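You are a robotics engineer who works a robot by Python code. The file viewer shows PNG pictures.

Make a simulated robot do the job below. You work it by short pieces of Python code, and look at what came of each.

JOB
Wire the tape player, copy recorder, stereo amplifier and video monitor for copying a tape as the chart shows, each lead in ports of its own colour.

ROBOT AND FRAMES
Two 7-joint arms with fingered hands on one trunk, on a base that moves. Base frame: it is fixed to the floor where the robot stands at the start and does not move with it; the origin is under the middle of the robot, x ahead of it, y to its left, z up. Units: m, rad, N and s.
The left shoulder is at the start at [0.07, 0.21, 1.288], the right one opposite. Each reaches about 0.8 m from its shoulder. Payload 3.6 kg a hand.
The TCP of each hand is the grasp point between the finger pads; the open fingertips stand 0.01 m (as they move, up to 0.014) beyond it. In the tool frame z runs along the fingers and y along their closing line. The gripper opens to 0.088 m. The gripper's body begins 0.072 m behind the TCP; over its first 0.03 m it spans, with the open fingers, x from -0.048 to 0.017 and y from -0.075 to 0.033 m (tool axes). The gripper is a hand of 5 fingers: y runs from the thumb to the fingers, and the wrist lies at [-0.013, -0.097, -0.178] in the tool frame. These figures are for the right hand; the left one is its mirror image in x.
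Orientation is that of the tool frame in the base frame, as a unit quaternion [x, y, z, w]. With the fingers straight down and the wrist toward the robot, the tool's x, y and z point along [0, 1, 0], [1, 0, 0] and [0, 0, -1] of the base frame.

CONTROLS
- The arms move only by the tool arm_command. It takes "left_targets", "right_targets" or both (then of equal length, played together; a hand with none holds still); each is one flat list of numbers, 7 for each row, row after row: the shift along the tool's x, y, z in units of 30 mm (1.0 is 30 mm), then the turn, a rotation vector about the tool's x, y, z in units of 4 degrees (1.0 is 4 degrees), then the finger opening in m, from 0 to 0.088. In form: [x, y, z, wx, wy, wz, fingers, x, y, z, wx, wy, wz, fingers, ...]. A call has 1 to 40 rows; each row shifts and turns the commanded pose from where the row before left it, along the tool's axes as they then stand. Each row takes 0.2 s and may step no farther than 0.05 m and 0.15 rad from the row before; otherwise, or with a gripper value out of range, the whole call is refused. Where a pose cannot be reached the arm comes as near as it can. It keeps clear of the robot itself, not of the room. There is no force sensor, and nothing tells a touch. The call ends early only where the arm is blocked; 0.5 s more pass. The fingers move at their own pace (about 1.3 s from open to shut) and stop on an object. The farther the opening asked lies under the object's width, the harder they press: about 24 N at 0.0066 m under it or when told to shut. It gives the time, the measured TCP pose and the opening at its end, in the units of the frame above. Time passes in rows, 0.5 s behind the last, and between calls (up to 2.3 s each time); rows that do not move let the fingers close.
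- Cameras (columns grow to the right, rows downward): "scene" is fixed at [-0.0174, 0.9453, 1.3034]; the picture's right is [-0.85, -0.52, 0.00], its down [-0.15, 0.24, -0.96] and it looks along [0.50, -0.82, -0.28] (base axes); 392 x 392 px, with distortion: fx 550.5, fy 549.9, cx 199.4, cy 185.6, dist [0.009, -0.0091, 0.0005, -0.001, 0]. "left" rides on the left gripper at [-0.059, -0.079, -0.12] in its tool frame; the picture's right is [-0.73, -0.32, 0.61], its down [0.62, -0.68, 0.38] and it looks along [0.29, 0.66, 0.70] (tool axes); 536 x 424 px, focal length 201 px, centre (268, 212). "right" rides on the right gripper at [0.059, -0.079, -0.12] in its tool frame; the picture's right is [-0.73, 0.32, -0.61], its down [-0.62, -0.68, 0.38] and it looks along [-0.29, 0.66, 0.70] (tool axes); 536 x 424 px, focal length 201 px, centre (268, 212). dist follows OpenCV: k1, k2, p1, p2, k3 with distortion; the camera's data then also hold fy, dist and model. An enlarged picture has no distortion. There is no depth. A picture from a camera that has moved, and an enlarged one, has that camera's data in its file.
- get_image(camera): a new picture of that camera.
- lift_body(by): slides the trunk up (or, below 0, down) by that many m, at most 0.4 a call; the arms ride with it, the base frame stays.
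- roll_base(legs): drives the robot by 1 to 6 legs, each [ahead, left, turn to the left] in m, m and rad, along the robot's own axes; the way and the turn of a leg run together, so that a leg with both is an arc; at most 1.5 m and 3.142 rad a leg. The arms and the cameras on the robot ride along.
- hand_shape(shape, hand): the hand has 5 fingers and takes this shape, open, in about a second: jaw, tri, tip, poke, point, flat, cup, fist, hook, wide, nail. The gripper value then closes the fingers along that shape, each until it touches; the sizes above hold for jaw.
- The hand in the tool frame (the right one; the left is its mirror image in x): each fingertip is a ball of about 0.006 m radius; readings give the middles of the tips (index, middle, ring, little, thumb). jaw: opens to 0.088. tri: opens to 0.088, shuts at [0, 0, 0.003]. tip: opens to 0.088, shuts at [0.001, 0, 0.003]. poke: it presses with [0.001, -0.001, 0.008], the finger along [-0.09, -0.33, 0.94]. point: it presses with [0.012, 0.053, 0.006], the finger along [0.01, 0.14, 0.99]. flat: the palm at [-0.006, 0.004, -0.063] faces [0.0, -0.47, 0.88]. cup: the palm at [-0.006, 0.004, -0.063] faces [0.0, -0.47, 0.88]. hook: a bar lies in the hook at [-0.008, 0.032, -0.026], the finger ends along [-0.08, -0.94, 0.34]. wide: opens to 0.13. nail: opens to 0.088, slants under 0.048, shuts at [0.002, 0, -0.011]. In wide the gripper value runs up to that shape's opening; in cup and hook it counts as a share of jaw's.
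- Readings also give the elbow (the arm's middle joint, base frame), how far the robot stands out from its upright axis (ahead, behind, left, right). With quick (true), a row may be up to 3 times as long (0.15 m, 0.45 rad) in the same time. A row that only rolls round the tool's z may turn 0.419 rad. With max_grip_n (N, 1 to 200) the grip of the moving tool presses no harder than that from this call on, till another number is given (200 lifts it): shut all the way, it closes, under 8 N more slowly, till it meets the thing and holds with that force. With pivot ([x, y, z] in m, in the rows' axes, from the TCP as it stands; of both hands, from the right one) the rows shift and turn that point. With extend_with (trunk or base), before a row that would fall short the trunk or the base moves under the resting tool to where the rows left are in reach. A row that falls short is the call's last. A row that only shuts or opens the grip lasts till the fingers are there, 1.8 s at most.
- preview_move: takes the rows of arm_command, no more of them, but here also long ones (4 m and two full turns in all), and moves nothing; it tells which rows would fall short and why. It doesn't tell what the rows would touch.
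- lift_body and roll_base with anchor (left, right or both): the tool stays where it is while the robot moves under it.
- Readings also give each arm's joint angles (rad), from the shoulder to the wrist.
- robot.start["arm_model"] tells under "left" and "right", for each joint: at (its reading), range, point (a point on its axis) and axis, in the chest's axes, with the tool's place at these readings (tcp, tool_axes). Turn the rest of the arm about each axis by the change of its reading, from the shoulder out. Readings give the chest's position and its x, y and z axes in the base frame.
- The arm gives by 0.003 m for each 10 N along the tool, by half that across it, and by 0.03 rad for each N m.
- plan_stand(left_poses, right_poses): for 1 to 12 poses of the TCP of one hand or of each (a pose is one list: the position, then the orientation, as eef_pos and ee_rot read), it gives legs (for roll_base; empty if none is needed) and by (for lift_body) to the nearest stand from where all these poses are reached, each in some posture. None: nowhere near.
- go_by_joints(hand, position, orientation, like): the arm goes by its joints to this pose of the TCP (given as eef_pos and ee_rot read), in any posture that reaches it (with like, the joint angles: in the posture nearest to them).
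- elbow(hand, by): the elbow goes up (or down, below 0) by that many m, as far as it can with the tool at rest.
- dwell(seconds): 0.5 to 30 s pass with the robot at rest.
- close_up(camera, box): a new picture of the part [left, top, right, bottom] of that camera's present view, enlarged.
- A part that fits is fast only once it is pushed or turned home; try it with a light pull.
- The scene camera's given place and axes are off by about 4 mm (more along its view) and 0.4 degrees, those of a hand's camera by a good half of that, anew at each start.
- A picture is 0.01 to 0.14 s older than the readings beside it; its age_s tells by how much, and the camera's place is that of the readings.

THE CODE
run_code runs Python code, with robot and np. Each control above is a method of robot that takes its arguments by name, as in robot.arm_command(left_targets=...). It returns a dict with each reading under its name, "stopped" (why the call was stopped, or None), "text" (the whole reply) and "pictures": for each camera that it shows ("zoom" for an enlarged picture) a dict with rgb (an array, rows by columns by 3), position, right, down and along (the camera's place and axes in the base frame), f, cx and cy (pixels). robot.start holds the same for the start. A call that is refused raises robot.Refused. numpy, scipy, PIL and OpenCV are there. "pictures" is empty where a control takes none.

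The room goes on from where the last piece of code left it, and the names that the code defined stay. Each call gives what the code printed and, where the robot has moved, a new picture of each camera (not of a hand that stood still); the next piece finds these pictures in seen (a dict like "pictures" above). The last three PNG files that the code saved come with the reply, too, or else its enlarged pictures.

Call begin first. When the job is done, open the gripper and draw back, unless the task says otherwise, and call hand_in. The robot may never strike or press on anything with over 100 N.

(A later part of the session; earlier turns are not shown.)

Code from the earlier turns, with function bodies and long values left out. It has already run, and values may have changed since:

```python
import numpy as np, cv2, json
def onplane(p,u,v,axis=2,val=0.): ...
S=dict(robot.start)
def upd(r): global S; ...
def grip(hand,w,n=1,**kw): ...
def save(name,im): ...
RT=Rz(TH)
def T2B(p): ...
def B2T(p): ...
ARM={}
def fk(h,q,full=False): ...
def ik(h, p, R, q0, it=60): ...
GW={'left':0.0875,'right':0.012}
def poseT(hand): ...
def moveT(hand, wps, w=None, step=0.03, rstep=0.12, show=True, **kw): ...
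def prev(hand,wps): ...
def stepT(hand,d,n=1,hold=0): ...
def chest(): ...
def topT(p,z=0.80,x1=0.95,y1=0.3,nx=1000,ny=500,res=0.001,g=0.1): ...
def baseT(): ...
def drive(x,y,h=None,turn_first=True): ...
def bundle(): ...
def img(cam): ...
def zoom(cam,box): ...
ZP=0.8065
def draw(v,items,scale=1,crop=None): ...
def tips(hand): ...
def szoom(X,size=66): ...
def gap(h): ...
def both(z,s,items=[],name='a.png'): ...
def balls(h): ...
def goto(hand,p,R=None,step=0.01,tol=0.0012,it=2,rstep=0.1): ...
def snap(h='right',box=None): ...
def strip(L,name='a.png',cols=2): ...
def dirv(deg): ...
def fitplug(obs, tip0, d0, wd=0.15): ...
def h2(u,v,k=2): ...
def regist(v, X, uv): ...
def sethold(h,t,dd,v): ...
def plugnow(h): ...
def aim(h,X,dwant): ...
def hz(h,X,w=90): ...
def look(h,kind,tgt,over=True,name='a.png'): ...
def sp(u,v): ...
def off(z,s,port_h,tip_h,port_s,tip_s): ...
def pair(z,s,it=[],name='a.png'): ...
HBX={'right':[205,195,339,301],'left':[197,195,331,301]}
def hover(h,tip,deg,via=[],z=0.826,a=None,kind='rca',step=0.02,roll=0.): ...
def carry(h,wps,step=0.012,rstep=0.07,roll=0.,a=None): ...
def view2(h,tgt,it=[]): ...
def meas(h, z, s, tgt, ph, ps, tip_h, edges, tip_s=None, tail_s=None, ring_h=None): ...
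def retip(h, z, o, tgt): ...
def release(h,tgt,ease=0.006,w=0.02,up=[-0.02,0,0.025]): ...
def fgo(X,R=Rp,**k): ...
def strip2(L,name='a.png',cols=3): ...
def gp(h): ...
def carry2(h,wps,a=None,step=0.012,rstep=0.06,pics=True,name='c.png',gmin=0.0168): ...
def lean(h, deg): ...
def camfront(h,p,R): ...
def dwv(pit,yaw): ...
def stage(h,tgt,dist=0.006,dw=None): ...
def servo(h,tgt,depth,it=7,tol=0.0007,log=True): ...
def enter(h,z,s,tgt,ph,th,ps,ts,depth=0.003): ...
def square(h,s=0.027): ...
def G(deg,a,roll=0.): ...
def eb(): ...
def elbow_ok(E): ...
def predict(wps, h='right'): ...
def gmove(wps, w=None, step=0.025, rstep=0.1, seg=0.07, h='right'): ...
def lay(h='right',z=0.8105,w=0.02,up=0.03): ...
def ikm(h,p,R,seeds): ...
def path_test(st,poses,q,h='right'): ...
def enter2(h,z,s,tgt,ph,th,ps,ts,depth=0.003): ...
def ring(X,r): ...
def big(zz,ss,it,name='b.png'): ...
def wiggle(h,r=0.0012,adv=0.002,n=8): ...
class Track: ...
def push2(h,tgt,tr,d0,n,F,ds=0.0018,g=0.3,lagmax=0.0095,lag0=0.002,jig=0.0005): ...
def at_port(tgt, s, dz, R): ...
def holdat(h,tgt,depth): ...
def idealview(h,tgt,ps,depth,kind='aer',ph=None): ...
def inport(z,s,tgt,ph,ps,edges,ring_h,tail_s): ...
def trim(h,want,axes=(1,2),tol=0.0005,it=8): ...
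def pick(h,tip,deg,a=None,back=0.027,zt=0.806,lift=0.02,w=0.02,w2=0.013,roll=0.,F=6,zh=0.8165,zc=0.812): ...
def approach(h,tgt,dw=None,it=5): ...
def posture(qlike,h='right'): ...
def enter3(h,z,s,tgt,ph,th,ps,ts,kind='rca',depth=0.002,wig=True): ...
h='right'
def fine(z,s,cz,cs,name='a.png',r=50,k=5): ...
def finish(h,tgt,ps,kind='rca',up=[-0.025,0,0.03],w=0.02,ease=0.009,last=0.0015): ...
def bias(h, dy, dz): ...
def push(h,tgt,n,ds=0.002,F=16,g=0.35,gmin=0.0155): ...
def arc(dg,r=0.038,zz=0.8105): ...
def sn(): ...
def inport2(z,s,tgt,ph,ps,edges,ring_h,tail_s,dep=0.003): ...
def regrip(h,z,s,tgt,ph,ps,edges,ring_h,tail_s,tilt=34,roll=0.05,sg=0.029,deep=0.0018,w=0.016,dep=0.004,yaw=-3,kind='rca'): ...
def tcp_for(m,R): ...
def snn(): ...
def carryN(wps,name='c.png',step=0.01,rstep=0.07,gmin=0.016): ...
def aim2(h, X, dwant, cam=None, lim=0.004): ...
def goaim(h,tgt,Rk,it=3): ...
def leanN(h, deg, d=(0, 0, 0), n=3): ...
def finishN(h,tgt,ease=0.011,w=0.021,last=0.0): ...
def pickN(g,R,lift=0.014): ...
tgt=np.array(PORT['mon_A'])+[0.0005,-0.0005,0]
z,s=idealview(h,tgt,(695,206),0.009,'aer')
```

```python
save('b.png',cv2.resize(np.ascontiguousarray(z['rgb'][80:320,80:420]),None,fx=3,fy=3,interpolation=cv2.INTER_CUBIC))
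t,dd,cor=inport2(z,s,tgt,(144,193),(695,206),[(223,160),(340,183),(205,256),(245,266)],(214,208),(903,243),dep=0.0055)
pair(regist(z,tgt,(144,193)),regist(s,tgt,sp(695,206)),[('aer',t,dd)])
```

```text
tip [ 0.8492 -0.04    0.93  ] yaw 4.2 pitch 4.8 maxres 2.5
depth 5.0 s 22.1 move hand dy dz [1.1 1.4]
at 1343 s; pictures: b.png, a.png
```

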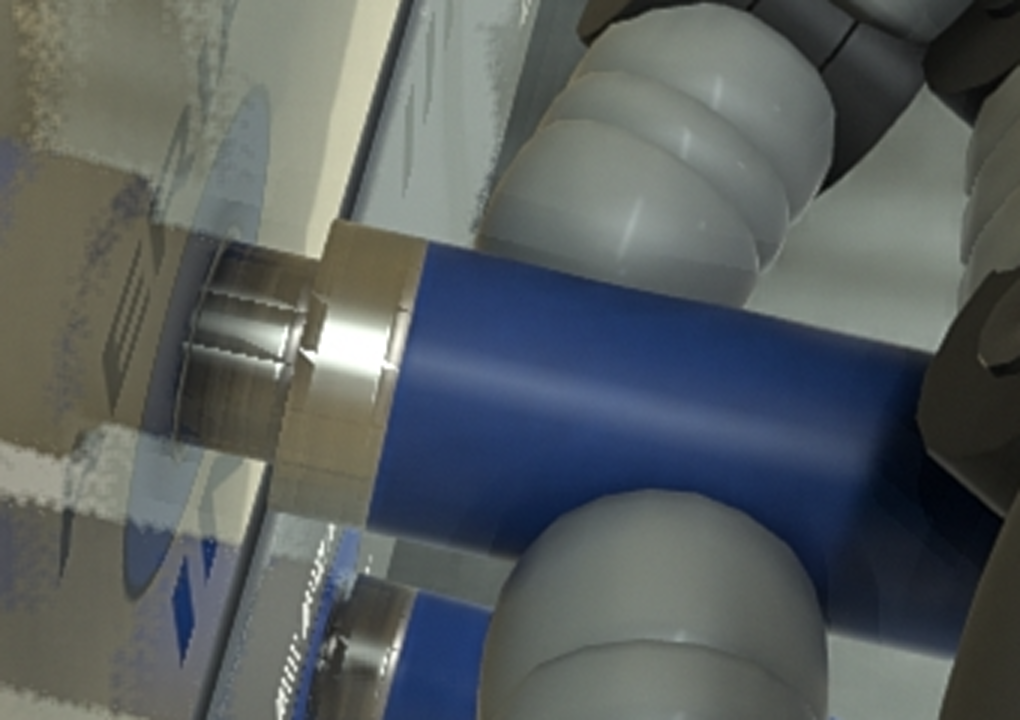

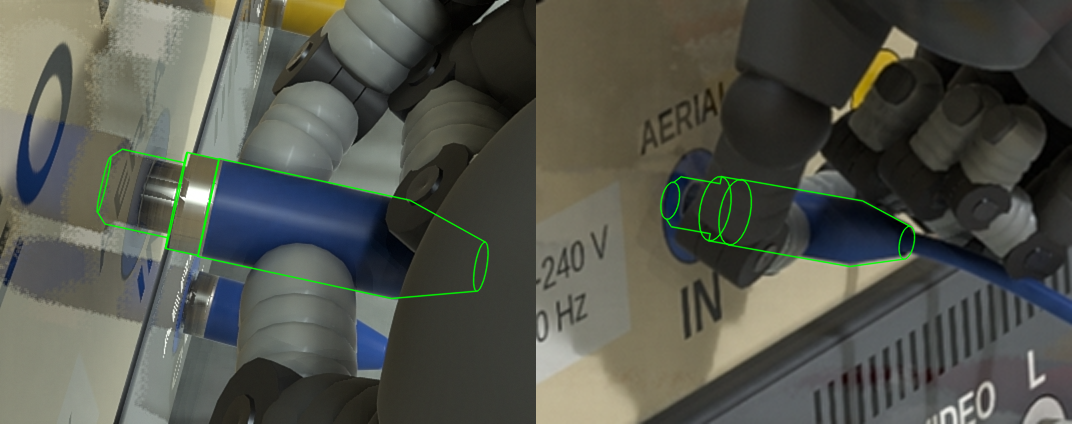

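```python
stepT(h,[0.0,0.002,0.0022],n=2,hold=2);print(np.round((tgt-plugnow(h)[0])*1000,1),gap(h))
z,s=idealview(h,tgt,(695,206),0.009,'aer');print(camfront(h,*poseT(h)))
```

```text
[-16.3  -1.2  -0.2] gap 17.8 open 4.4 idx [  2.9   7.7 -10. ] th [ -2.9  -8.8 -13.4]
gap 17.8 open 4.4 idx [  2.9   7.7 -10. ] th [ -2.9  -8.8 -13.4] [ 0.8385 -0.037   0.918 ]
0.842126991678485
at 1344 s; pictures: scene, a.png
```

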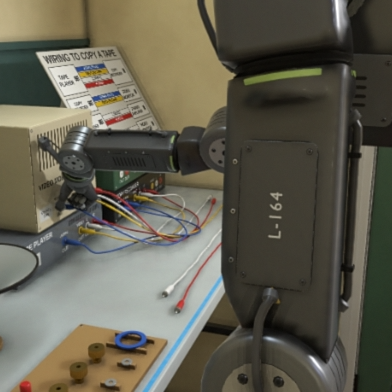

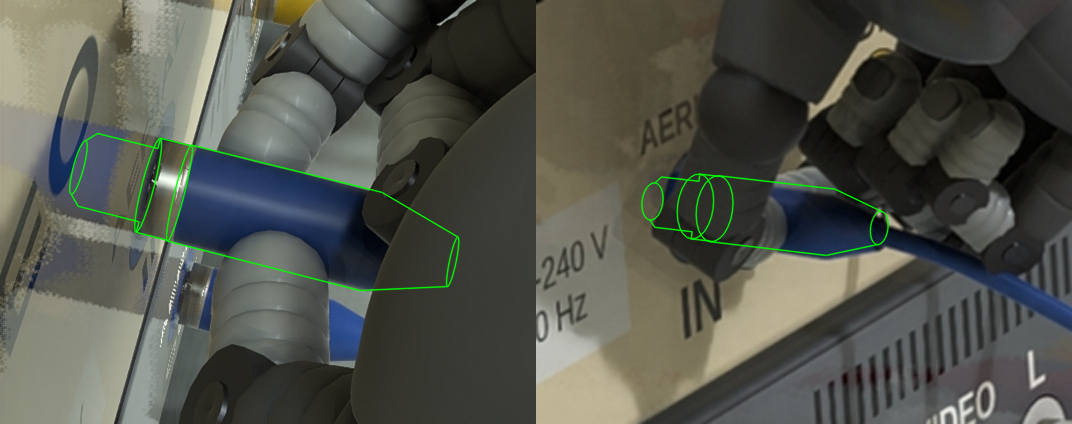

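```python
z,s=finishN(h,tgt,ease=0.009,last=0.0)
```

```text
eased [-12.5  -3.   -1.5]
at 1349 s; pictures: scene, right, b.png
```

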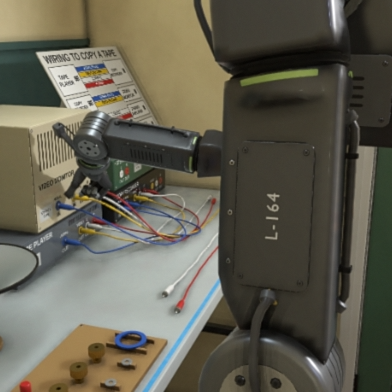

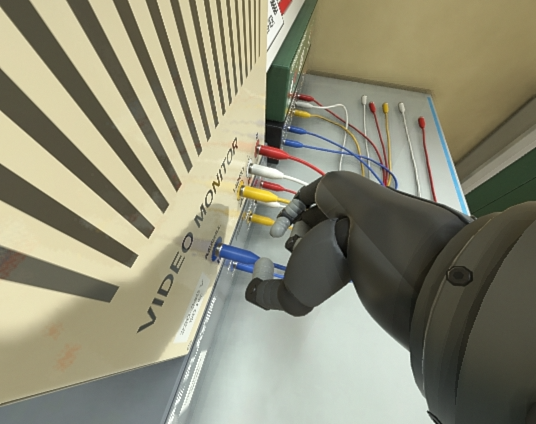

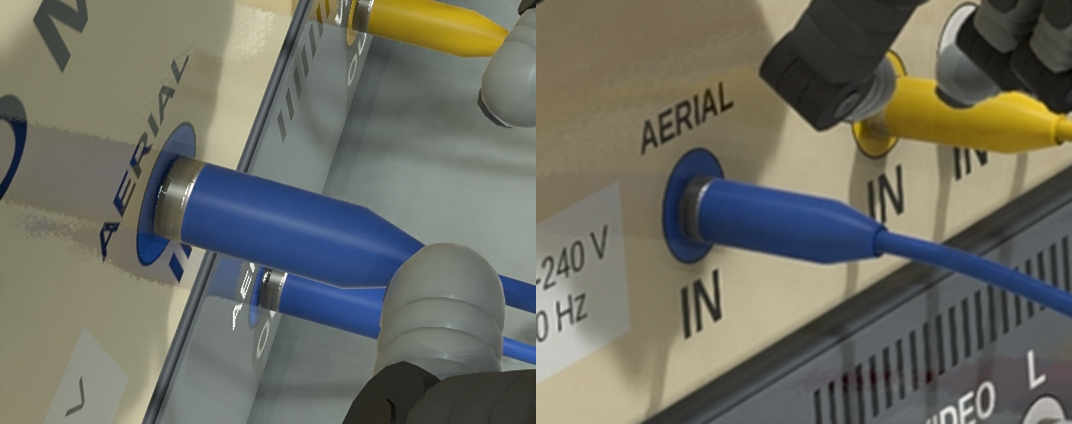

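```python
GW[h]=0.024
wp=[((0.70,-0.05,1.0),G(0,30,0.1)),((0.50,-0.22,1.02),G(-5,20,0.0))]
predict(wp)
gmove(wp)
print(baseT(),S['stands out'])
v=img(h);save('a.png',cv2.resize(v['rgb'],None,fx=2,fy=2,interpolation=cv2.INTER_CUBIC))
```

```text
  pred [ 0.7  -0.05  1.  ] q [ 0.11  0.29 -0.03  1.92 -0.28 -1.41  1.76] err 0.061 elbow [0.32 0.01 1.06] 
  pred [ 0.5  -0.22  1.02] q [ 0.01 -0.06  0.9   2.21 -0.24 -1.41  0.78] err 0.018 elbow [0.29 0.09 1.04] 
at [ 0.4997 -0.2198  1.0201] [-0.3  0.2  0.1] [-0.   0.  -0.3] elbow [0.3354 0.1252 1.0525] [0.183, -0.178, 1.04, 2.213, -0.309, -1.408, 0.565]
[ 0.2014  0.3064 -0.0169] [0.346, 0.267, 0.389, 0.575]
at 1356 s; pictures: scene, right, a.png
```

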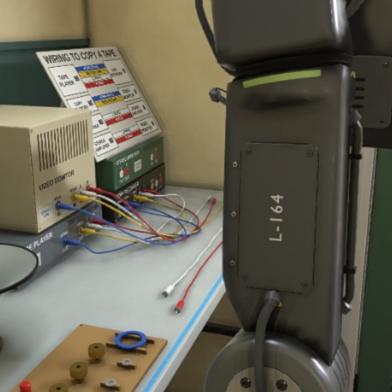

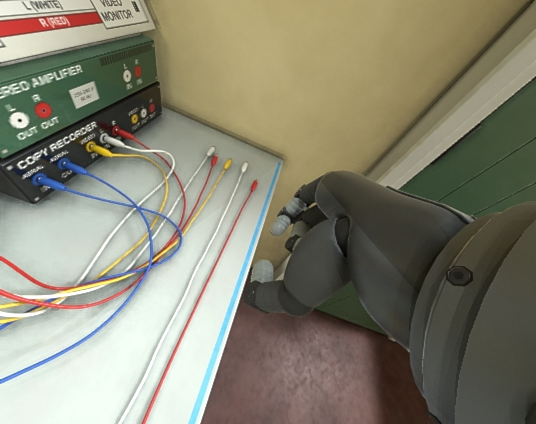

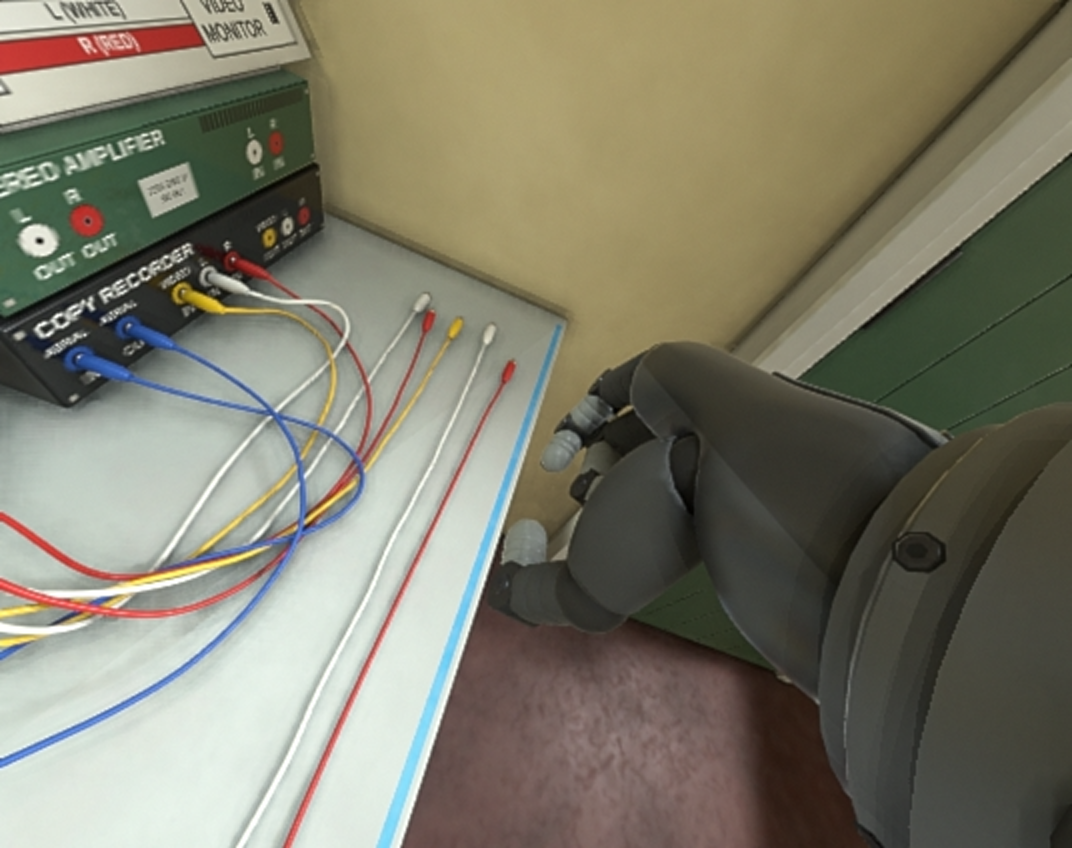

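```python
z=zoom(h,[0,110,320,363]);save('a.png',cv2.resize(z['rgb'],None,fx=2,fy=2,interpolation=cv2.INTER_CUBIC))
save('b.png',topT(v,z=0.803,x1=0.88,y1=-0.1,nx=1160,ny=840,res=0.0005,g=0.05))
```

```text
at 1356 s; pictures: a.png, b.png
```

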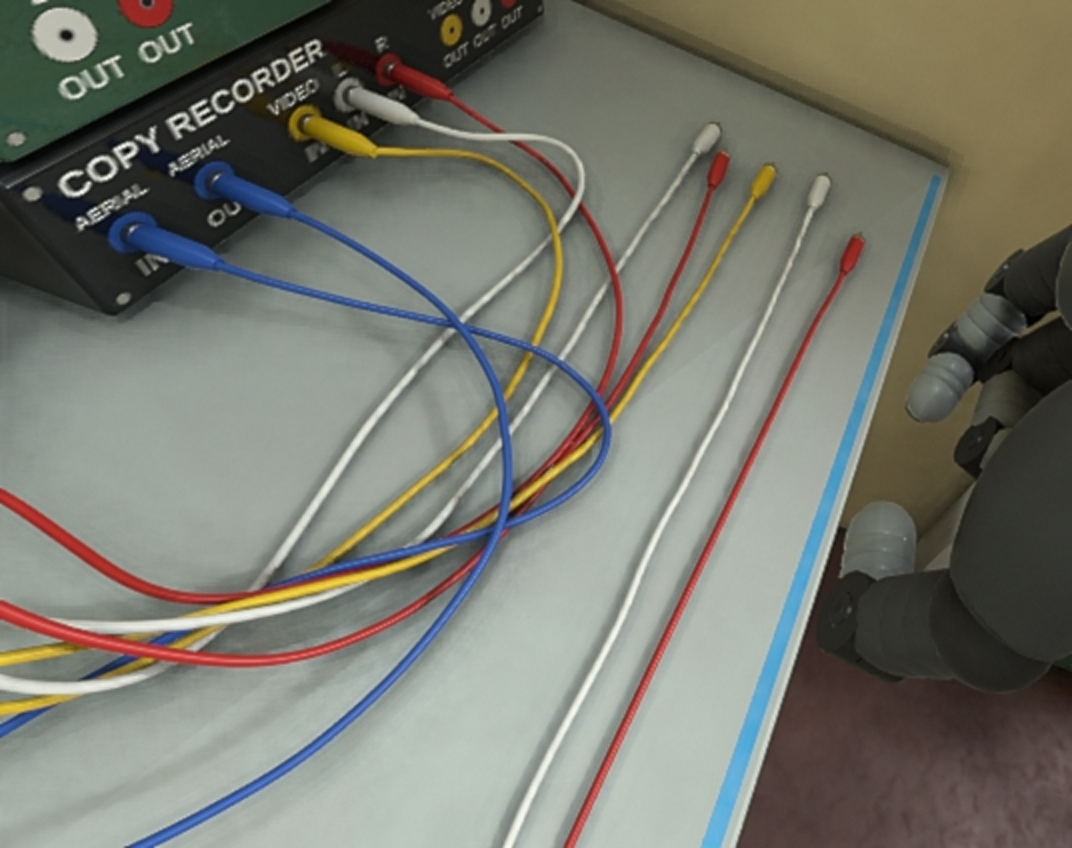

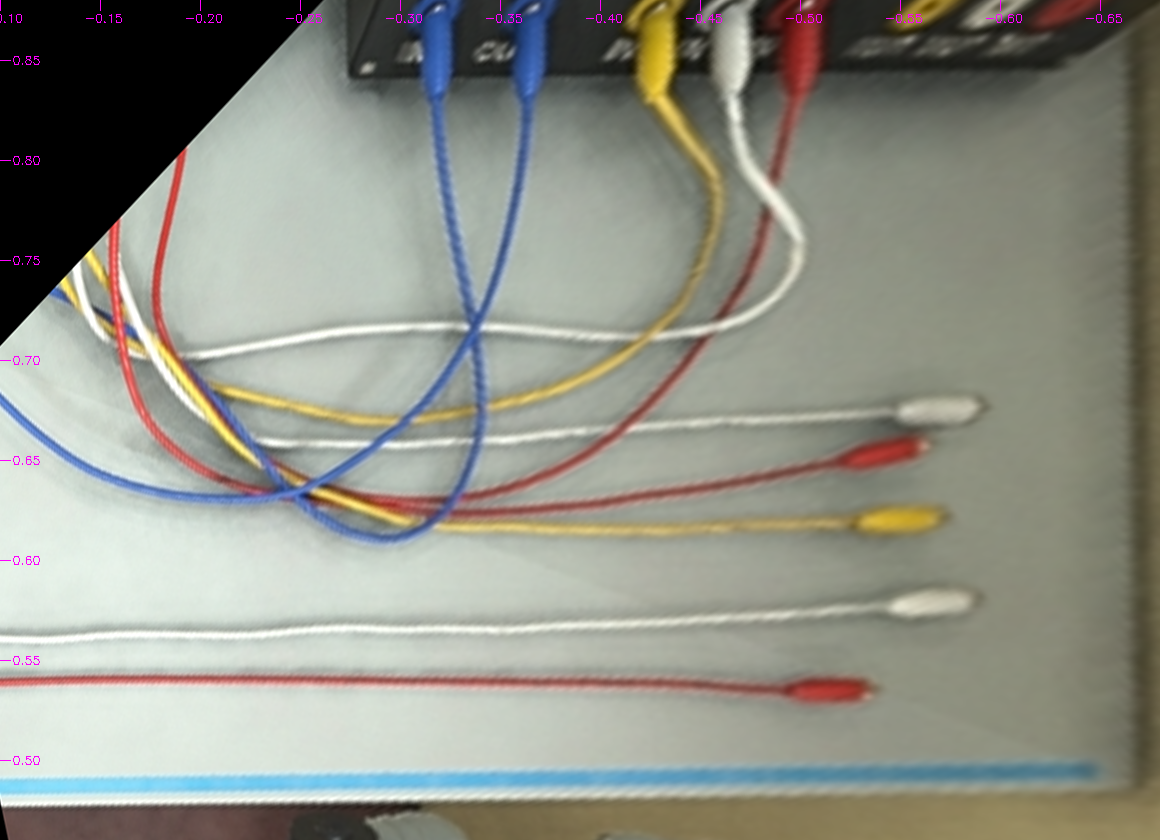

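```python
b=baseT();upd(robot.roll_base(legs=[[0,0,float(0.456-b[2])]]));print(baseT(),poseT(h)[0],S['stands out']);eb()
drive(0.253,0.026,0.456);print(poseT(h)[0]);eb();print(chest()[0])
```

```text
[0.2007 0.3068 0.4581] [ 0.7088 -0.0224  1.0214] [0.347, 0.267, 0.39, 0.575]
elbow [0.4046 0.2101 1.0505] [0.183, -0.178, 1.04, 2.213, -0.312, -1.408, 0.567]
base [0.2482 0.0334 0.4521] [0.346, 0.267, 0.389, 0.576]
[ 0.7587 -0.3025  1.0199]
elbow [ 0.4577 -0.0723  1.051 ] [0.183, -0.178, 1.04, 2.213, -0.311, -1.408, 0.565]
[0.238  0.0839 1.3506]
at 1360 s; pictures: scene, right, left
```

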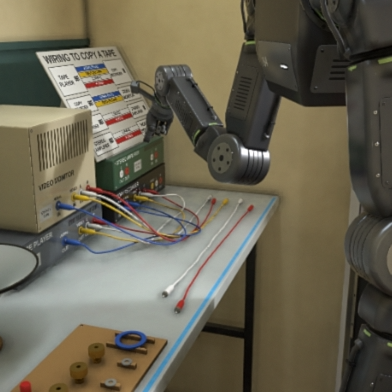

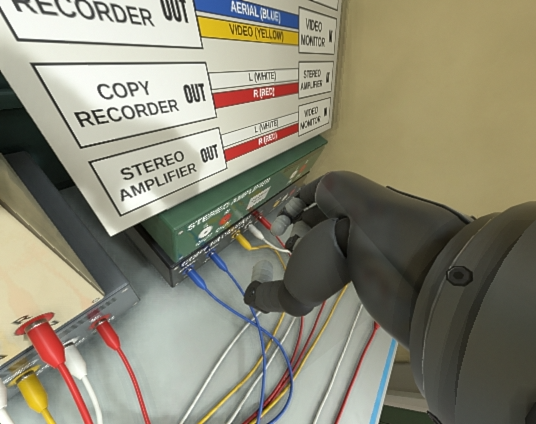

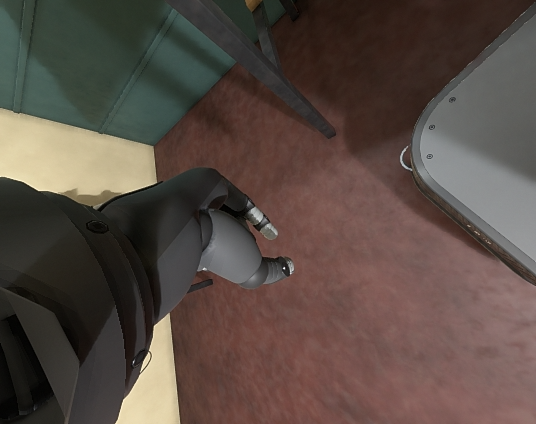

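```python
wp=[((0.64,-0.35,0.98),G(0,28,0.0))]
predict(wp);gmove(wp)
print(ARM[h]['rng'])
o,C=chest();p,R=poseT(h)
q,e,mg=ik(h,C.T@(T2B(p)-o),C.T@RT@R,np.array([-0.35,0.2,0.6,1.7,-0.35,-1.15,1.9]),it=50);print(q,e,B2T(o+C@fk(h,q,True)[2][3]))
```

```text
pred [ 0.64 -0.35  0.98] q [ 0.02 -0.4   1.3   2.33 -0.21 -1.13  0.82] err 0.018 elbow [ 0.37 -0.04  1.06] 
at [ 0.6414 -0.3482  0.9799] [ 1.4  1.8 -0.1] [ 0.3  0.1 -0.1] elbow [ 0.2717 -0.1775  1.0768] [-0.546, -0.12, 0.827, 2.335, -0.213, -1.283, 1.506]
[[-1.1519  2.9671]
 [-0.4014  2.5656]
 [-2.5656  2.5656]
 [ 0.0349  2.5133]
 [-2.8623  2.8623]
 [-1.4137  1.4137]
 [-3.002   3.002 ]]
[-0.4889 -0.1576  0.8667  2.3255 -0.2182 -1.2709  1.4343] 1.3510759825692365e-16 [ 0.2767 -0.1588  1.0708]
at 1364 s; pictures: scene, right
```

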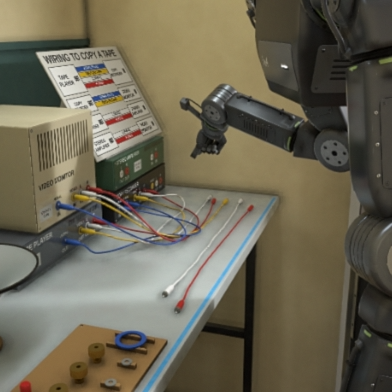

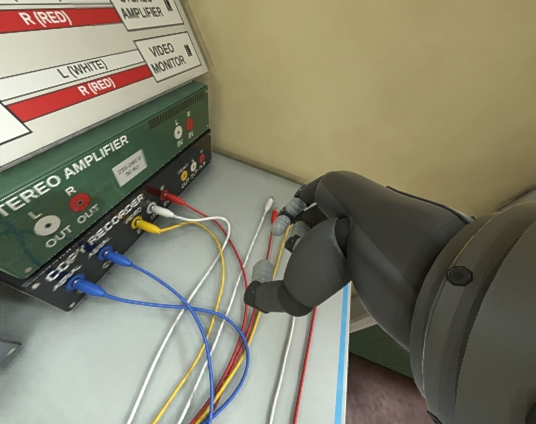

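```python
for dg,tl in [(0,10),(-30,5),(-45,5),(-60,5),(30,5)]:
    print(dg,tl);predict([((0.64,-0.5,0.90),G(dg,tl)),((0.655,-0.575,0.812),G(dg,tl))])
print('picks');predict([((0.64,-0.5,0.90),G(-50,25)),((0.62,-0.55,0.803),G(-88,30))])
predict([((0.64,-0.5,0.90),G(-50,25)),((0.70,-0.565,0.803),G(-70,34))])
```

```text
0 10
  pred [ 0.64 -0.5   0.9 ] q [-0.52  0.27  0.96  1.7   0.   -1.22  1.33] err 0.000 elbow [ 0.33 -0.28  1.09] 
  pred [ 0.655 -0.575  0.812] q [-0.36  0.48  0.92  1.03  0.01 -0.81  1.31] err 0.000 elbow [ 0.41 -0.3   1.1 ] 
-30 5
  pred [ 0.64 -0.5   0.9 ] q [ 0.04  0.19  1.25  1.55 -0.58 -1.41  1.3 ] err 0.025 elbow [ 0.46 -0.19  1.06] 
  pred [ 0.655 -0.575  0.812] q [ 0.08  0.5   1.27  0.78 -0.6  -1.07  1.52] err 0.000 elbow [ 0.51 -0.27  1.1 ] 
-45 5
  pred [ 0.64 -0.5   0.9 ] q [ 0.33  0.21  1.46  1.44 -0.92 -1.41  1.36] err 0.009 elbow [ 0.53 -0.16  1.07] 
  pred [ 0.655 -0.575  0.812] q [ 0.27  0.63  1.48  0.51 -0.96 -1.09  1.76] err 0.000 elbow [ 0.55 -0.28  1.13] 
-60 5
  pred [ 0.64 -0.5   0.9 ] q [ 0.52  0.28  1.61  1.31 -1.17 -1.41  1.54] err 0.007 elbow [ 0.58 -0.17  1.1 ] 
  pred [ 0.655 -0.575  0.812] q [ 0.35  0.73  1.67  0.33 -1.19 -1.17  2.  ] err 0.015 elbow [ 0.56 -0.3   1.15] 
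30 5
  pred [ 0.64 -0.5   0.9 ] q [-0.79  0.4   0.88  1.69  0.34 -0.92  1.  ] err 0.000 elbow [ 0.3  -0.33  1.14] 
  pred [ 0.655 -0.575  0.812] q [-0.57  0.61  0.72  0.99  0.5  -0.52  0.81] err 0.000 elbow [ 0.39 -0.35  1.14] 
picks
  pred [ 0.64 -0.5   0.9 ] q [-0.02  0.12  1.16  1.59 -0.65 -1.41  1.9 ] err 0.007 elbow [ 0.44 -0.18  1.05] 
  pred [ 0.62  -0.55   0.803] q [ 0.26  0.63  1.26  0.33 -0.93 -1.28  2.84] err 0.000 elbow [ 0.55 -0.28  1.13] 
  pred [ 0.64 -0.5   0.9 ] q [-0.02  0.12  1.16  1.59 -0.65 -1.41  1.9 ] err 0.007 elbow [ 0.44 -0.18  1.05] 
  pred [ 0.7   -0.565  0.803] q [ 0.29  0.63  1.08  0.33 -0.95 -1.11  2.76] err 0.020 elbow [ 0.56 -0.27  1.13]
at 1364 s; pictures: none, as the robot has not moved
```

```python
gmove([((0.63,-0.47,0.92),G(0,18))])
upd(robot.lift_body(by=-0.04,anchor='right'))
upd(robot.hand_shape(shape='poke',hand='right'));GW[h]=0.0
wp=[((0.60,-0.56,0.875),G(0,10))]
predict(wp);gmove(wp)
v=img(h);print(np.round(np.array(S[h+'_fingertips']),4))
save('a.png',cv2.resize(v['rgb'],None,fx=2,fy=2,interpolation=cv2.INTER_CUBIC))
save('b.png',topT(v,z=ZP,x1=0.76,y1=-0.42,nx=1000,ny=1000,res=0.00025,g=0.02))
```

```text
at [ 0.6316 -0.4706  0.9207] [ 1.6 -0.6  0.7] [-0.1 -0.  -0.1] elbow [ 0.2866 -0.2852  1.1164] [-0.707, 0.227, 0.885, 1.902, 0.042, -1.155, 1.576]
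  pred [ 0.6   -0.56   0.875] q [-0.77  0.39  0.98  1.63  0.23 -1.1   1.41] err 0.000 elbow [ 0.3  -0.33  1.1 ] 
at [ 0.5975 -0.5611  0.8739] [-2.5 -1.1 -1.1] [ 0.2 -0.1 -0. ] elbow [ 0.3006 -0.3323  1.1052] [-0.787, 0.382, 0.99, 1.634, 0.241, -1.093, 1.412]
[[ 0.0018 -0.0003  0.0029]
 [-0.0069 -0.0041 -0.0393]
 [-0.0213 -0.006  -0.0456]
 [-0.0311 -0.0067 -0.0521]
 [ 0.0053 -0.0028 -0.0343]]
at 1372 s; pictures: scene, right, left, a.png, b.png
```

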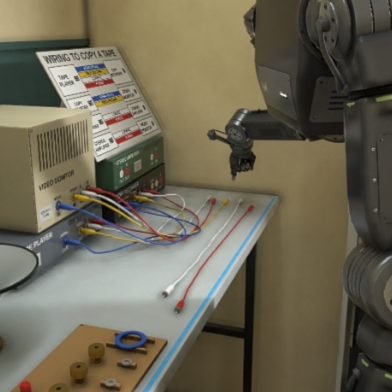

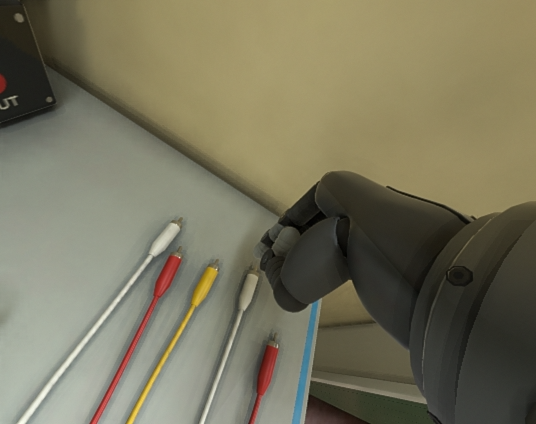

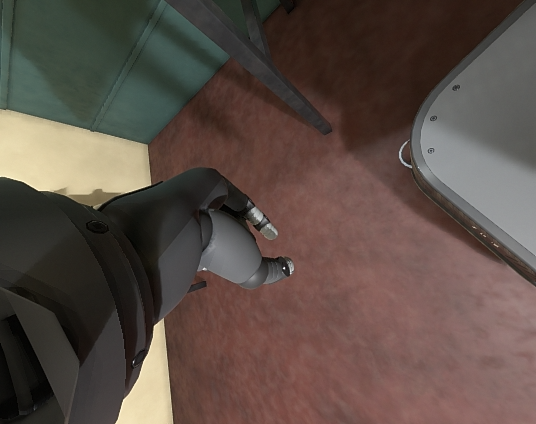

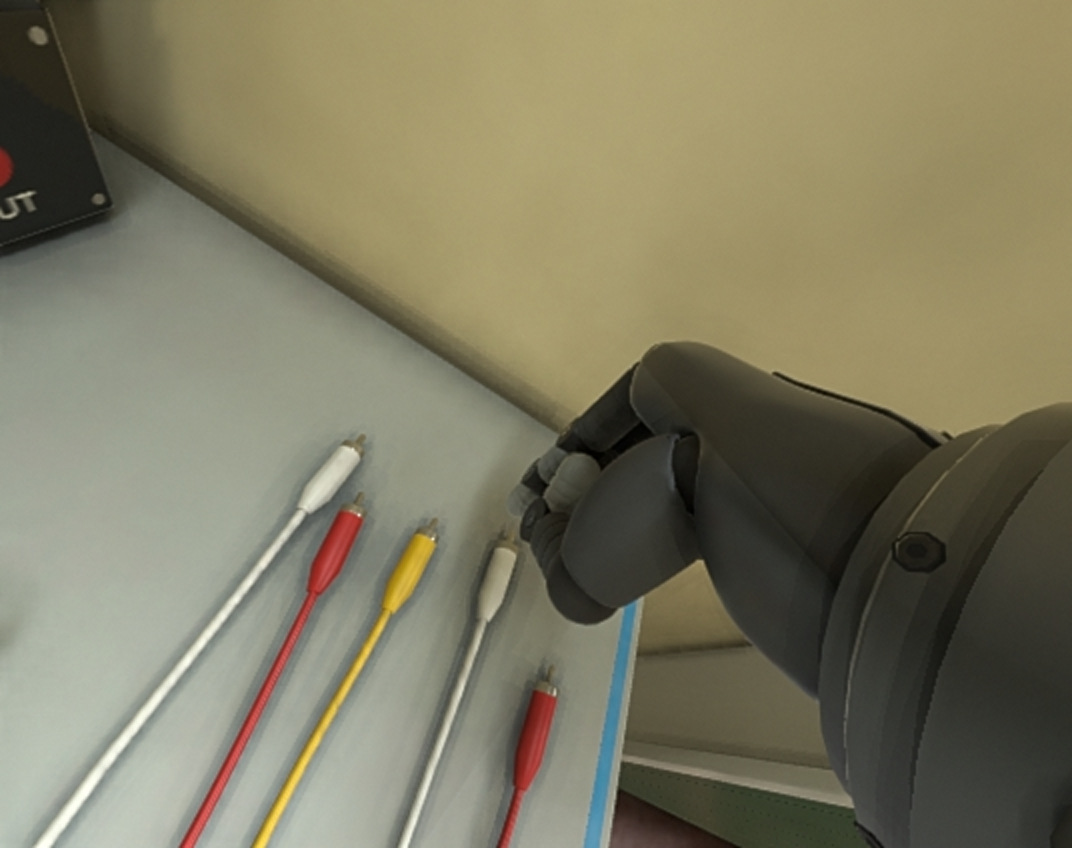

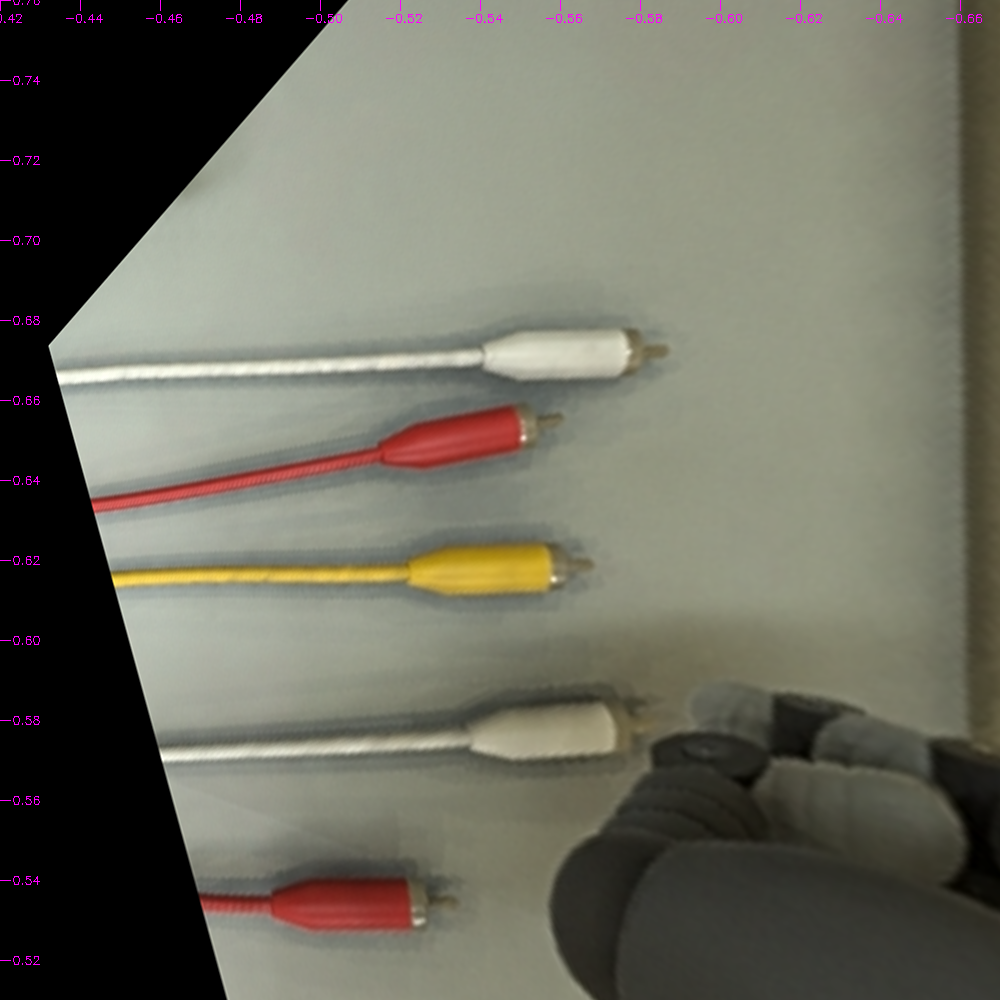

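```python
R=G(0,8);PB=np.array([0.0018,-0.0003,0.003])
def ball(): 
    p,Rr=poseT(h);return p+Rr@PB
def nudge(a,b,R,zb=0.8085,up=0.03):
    A=np.array([a[0],a[1],zb])-R@PB;B=np.array([b[0],b[1],zb])-R@PB
    goto(h,A+[0,0,0.022],R,step=0.015);goto(h,A,R,step=0.006);print('ball',ball())
    moveT(h,[(B,R)],step=0.005,show=False);print('ball',ball())
    dd=(B-A)/np.linalg.norm(B-A);stepT(h,-dd*0.003);stepT(h,[0,0,up],n=3)
nudge((0.654,-0.573),(0.697,-0.566),R)
nudge((0.634,-0.540),(0.659,-0.538),R)
gmove([((0.60,-0.56,0.875),G(0,10))])
v=img(h);save('b.png',topT(v,z=ZP,x1=0.76,y1=-0.42,nx=1000,ny=1000,res=0.00025,g=0.02))
```

```text
right at [ 0.6532 -0.5731  0.833 ] err [ 1.4  0.2 -0.2] [ 0.   0.  -0.1] [-0.586, 0.527, 0.871, 1.328, 0.169, -1.035, 1.412]
right at [ 0.6519 -0.5735  0.8105] err [ 0.1 -0.2 -0.7] [ 0.   0.  -0.1] [-0.541, 0.527, 0.841, 1.243, 0.14, -0.97, 1.419]
ball [ 0.6541 -0.5732  0.8078]
ball [ 0.6958 -0.5673  0.8086]
right at [ 0.6325 -0.5397  0.8319] err [ 0.7  0.6 -1.3] [0.1 0.2 0.1] [-0.634, 0.421, 0.871, 1.508, 0.117, -1.1, 1.452]
right at [ 0.6321 -0.5401  0.8109] err [ 0.3  0.2 -0.3] [ 0.2  0.1 -0. ] [-0.604, 0.424, 0.834, 1.429, 0.089, -1.038, 1.477]
ball [ 0.6343 -0.5398  0.8082]
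ball [ 0.6597 -0.5373  0.8091]
at [ 0.5996 -0.5618  0.8742] [-0.4 -1.8 -0.8] [-0.  -0.  -0.5] elbow [ 0.3022 -0.3279  1.1009] [-0.764, 0.375, 1.002, 1.632, 0.227, -1.103, 1.396]
at 1390 s; pictures: scene, b.png
```

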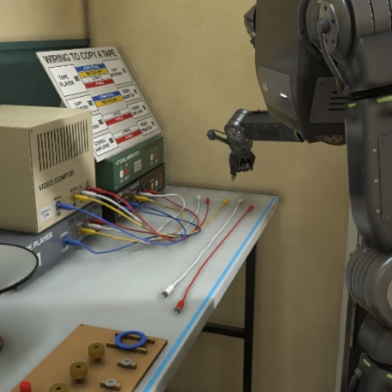

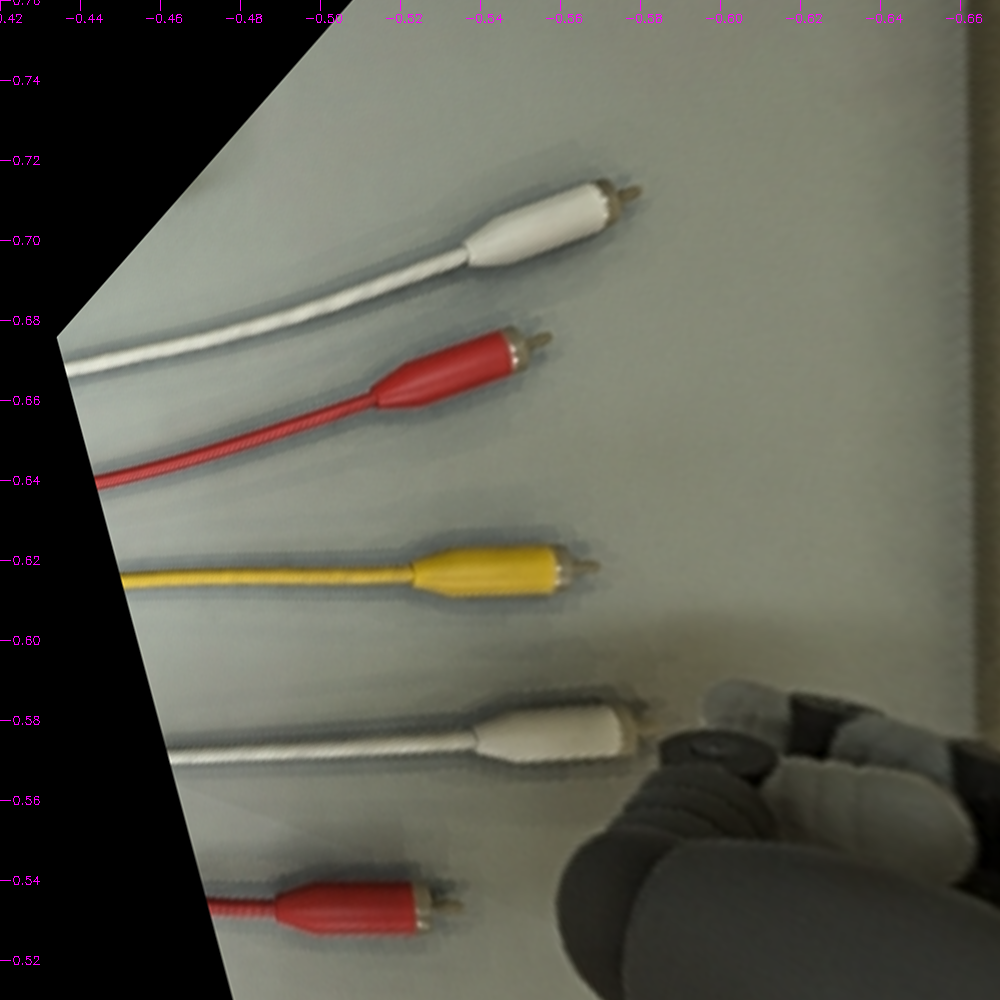

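```python
gmove([((0.62,-0.52,0.90),G(-10,15))])
upd(robot.hand_shape(shape='nail',hand='right'));GW[h]=0.021;grip(h,0.021)
NRM=dirv(0.6)
a=np.array([0.618,-0.5695,ZP]);d=dirv(-87.5);g=a-d*0.028
R=G(-87.5,32);p=tcp_for([g[0],g[1],0.826],R)
wp=[((0.625,-0.53,0.875),G(-45,25)),(p+[0,0,0.025],R),(p,R)]
predict(wp);prev(h,wp);print(chest()[0])
```

```text
at [ 0.6205 -0.5181  0.8996] [ 0.5  1.9 -0.4] [0.1 0.3 0.1] elbow [ 0.3063 -0.3059  1.0815] [-0.675, 0.311, 0.981, 1.822, 0.082, -1.316, 1.593]
  pred [ 0.625 -0.53   0.875] q [-0.29  0.24  1.03  1.63 -0.36 -1.41  1.99] err 0.025 elbow [ 0.38 -0.25  1.03] 
  pred [ 0.617 -0.546  0.841] q [ 0.33  0.34  1.47  1.07 -1.13 -1.41  2.42] err 0.009 elbow [ 0.54 -0.2   1.05] 
  pred [ 0.617 -0.546  0.816] q [ 0.32  0.37  1.48  0.94 -1.14 -1.39  2.51] err 0.000 elbow [ 0.54 -0.21  1.05] 
every row is in reach
right fingertips at the last pose, as now bent (base frame): [[0.705, -0.4, 0.826], [0.717, -0.373, 0.846], [0.716, -0.357, 0.844], [0.714, -0.347, 0.844], [0.736, -0.39, 0.827]]
[0.2381 0.083  1.312 ]
at 1394 s; pictures: scene, right
```

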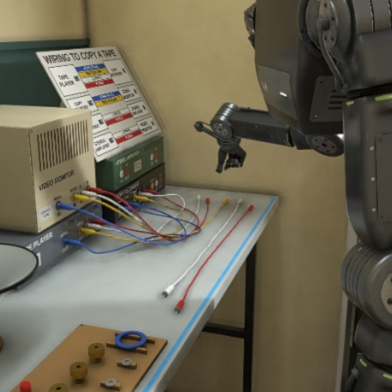

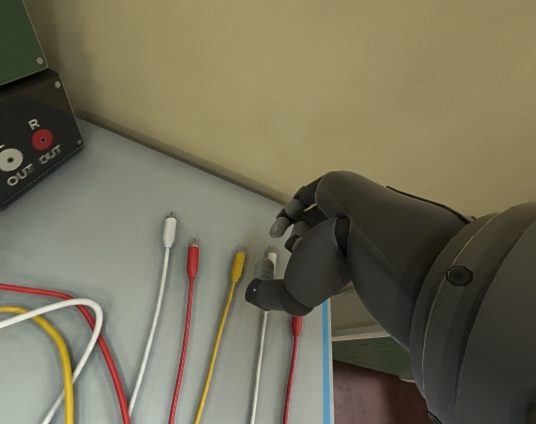

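```python
upd(robot.lift_body(by=0.02,anchor='right'))
gmove(wp[:2])
goto(h,p,R)
z=zoom(h,HBX[h]);save('a.png',draw(z,[('rca',a,d)]));print(tips(h))
```

```text
at [ 0.6163 -0.5471  0.8398] [-0.7 -1.5 -0.8] [ 0.1  0.3 -0.1] elbow [ 0.5373 -0.2146  1.0669] [0.286, 0.365, 1.443, 0.977, -1.084, -1.422, 2.494]
right at [ 0.6171 -0.5452  0.8146] err [ 0.2  0.5 -1. ] [-0.2 -0.2 -0.1] [0.356, 0.393, 1.571, 0.845, -1.237, -1.299, 2.56]
(array([ 0.6001, -0.5415,  0.8258]), array([ 0.6335, -0.5382,  0.8255]))
at 1403 s; pictures: scene, right, left, a.png
```

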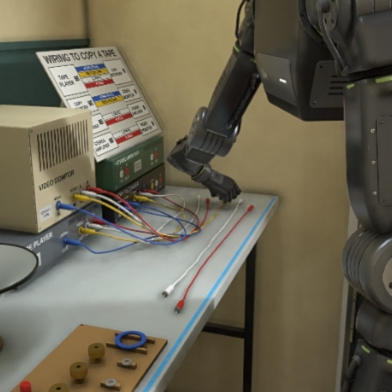

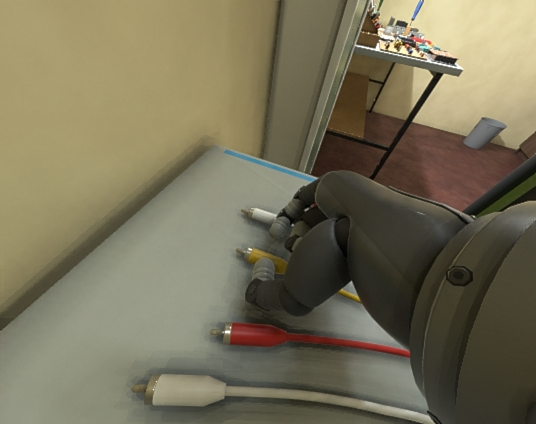

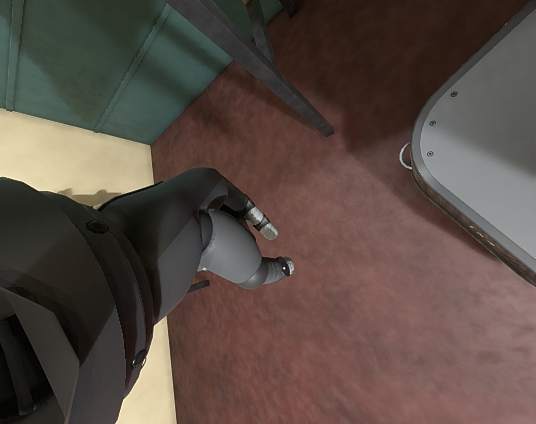

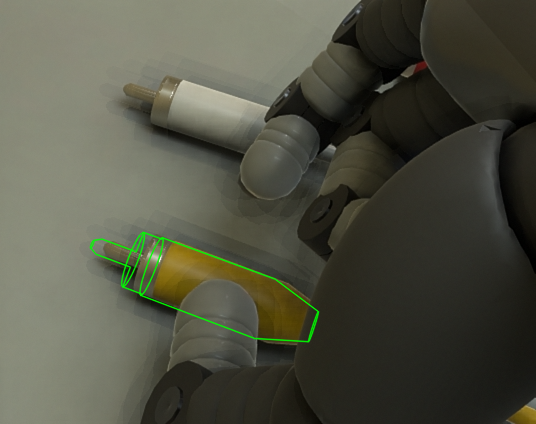

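```python
a=onplane(z,101,248,2,ZP);print(a);g=a-d*0.028
pickN(g,R)
```

```text
[ 0.6181 -0.5674  0.8065]
right at [ 0.6179 -0.5439  0.8044] err [ 0.9 -0.4  1.3] [-0.2 -0.2 -0.1] [0.365, 0.417, 1.604, 0.764, -1.285, -1.264, 2.609]
[[ 0.6009 -0.5415  0.8082]
 [ 0.6343 -0.5382  0.8079]]
gap 19.7 open 6.9 idx [  2.8   7.9 -11.3] th [  2.  -11.8 -11.8]
gap 19.4 open 6.7 idx [  2.5   7.5 -10.2] th [  2.  -11.8 -11.8]
gap 20.0 open 5.4 idx [  2.5   7.5 -10.2] th [  1.5 -12.5 -10.7]
at 1411 s; pictures: scene, right, a.png
```

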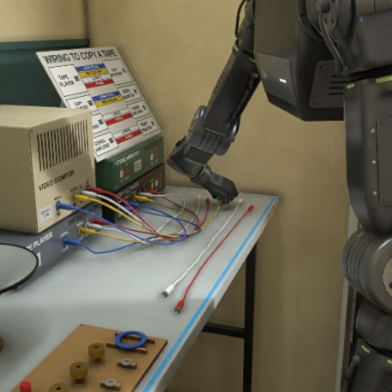

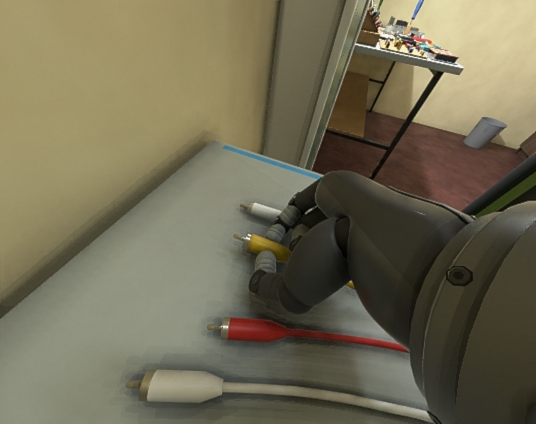

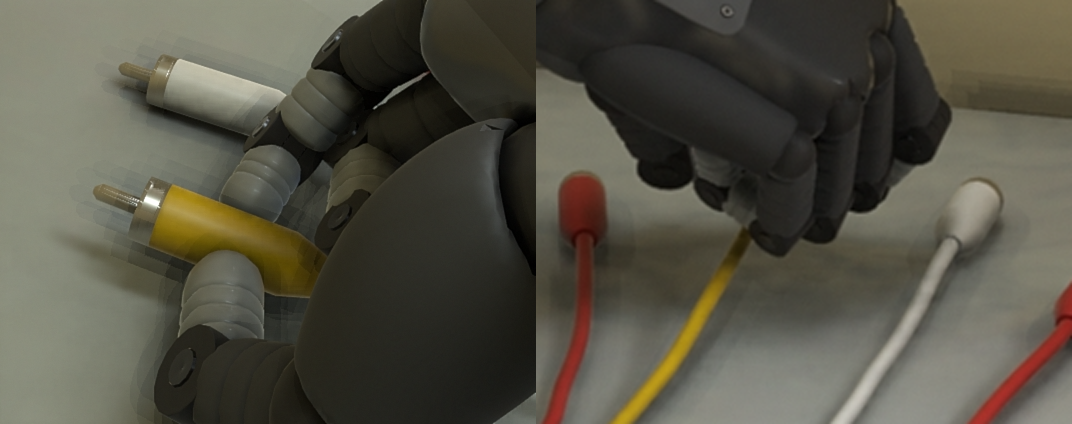

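```python
p,R=poseT(h)
stepT(h,[-0.004,0,0.797-p[2]],n=4,hold=1);print(tips(h))
GW[h]=0.021;grip(h,0.021);stepT(h,[0,0,0.03],n=3,hold=1)
a=np.array([0.712,-0.579,ZP]);d=dirv(-70);g=a-d*0.028
R=G(-66,35);p=tcp_for([g[0],g[1],0.826],R)
wp=[(p+[0,0,0.02],R),(p,R),(p-[0,0,0.02],R)]
predict(wp);prev(h,wp);print(chest()[0])
```

```text
(array([ 0.6065, -0.5435,  0.8069]), array([ 0.6264, -0.5416,  0.8069]))
  pred [ 0.704 -0.557  0.836] q [ 0.46  0.4   1.54  0.82 -1.39 -1.05  2.4 ] err 0.000 elbow [ 0.58 -0.21  1.09] 
  pred [ 0.704 -0.557  0.816] q [ 0.43  0.45  1.53  0.66 -1.41 -1.03  2.51] err 0.000 elbow [ 0.57 -0.22  1.09] 
  pred [ 0.704 -0.557  0.796] q [ 0.41  0.56  1.49  0.4  -1.46 -1.01  2.7 ] err 0.000 elbow [ 0.58 -0.25  1.11] 
every row is in reach
right fingertips at the last pose, as now bent (base frame): [[0.793, -0.397, 0.805], [0.795, -0.365, 0.825], [0.788, -0.351, 0.821], [0.783, -0.342, 0.821], [0.82, -0.376, 0.806]]
[0.2387 0.0844 1.3301]
at 1415 s; pictures: scene, right
```

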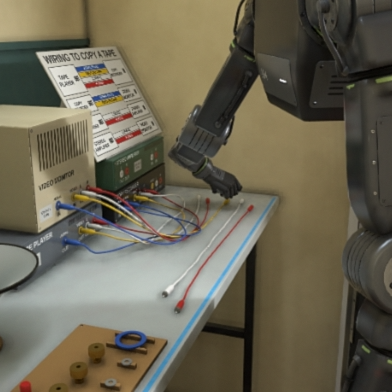

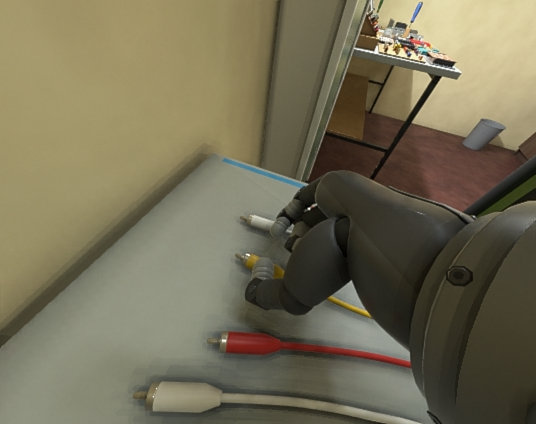

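```python
upd(robot.lift_body(by=-0.012,anchor='right'))
gmove([(p+[-0.04,0,0.03],G(-76,34)),(p+[0,0,0.02],R)])
goto(h,p,R)
z=zoom(h,HBX[h]);save('a.png',draw(z,[('rca',a,d)]));print(tips(h),camfront(h,*poseT(h)))
```

```text
at [ 0.7048 -0.558   0.8331] [ 0.4 -1.  -2.7] [ 0.   0.1 -0.2] elbow [ 0.5842 -0.1945  1.0755] [0.494, 0.38, 1.59, 0.88, -1.424, -1.033, 2.34]
right at [ 0.7041 -0.5567  0.8156] err [-0.2  0.3 -0.2] [-0.   0.1 -0.2] [0.466, 0.405, 1.581, 0.782, -1.436, -1.019, 2.423]
(array([ 0.6878, -0.559 ,  0.8247]), array([ 0.7174, -0.5452,  0.8258])) 0.7964950712976924
at 1419 s; pictures: scene, right, left, a.png
```

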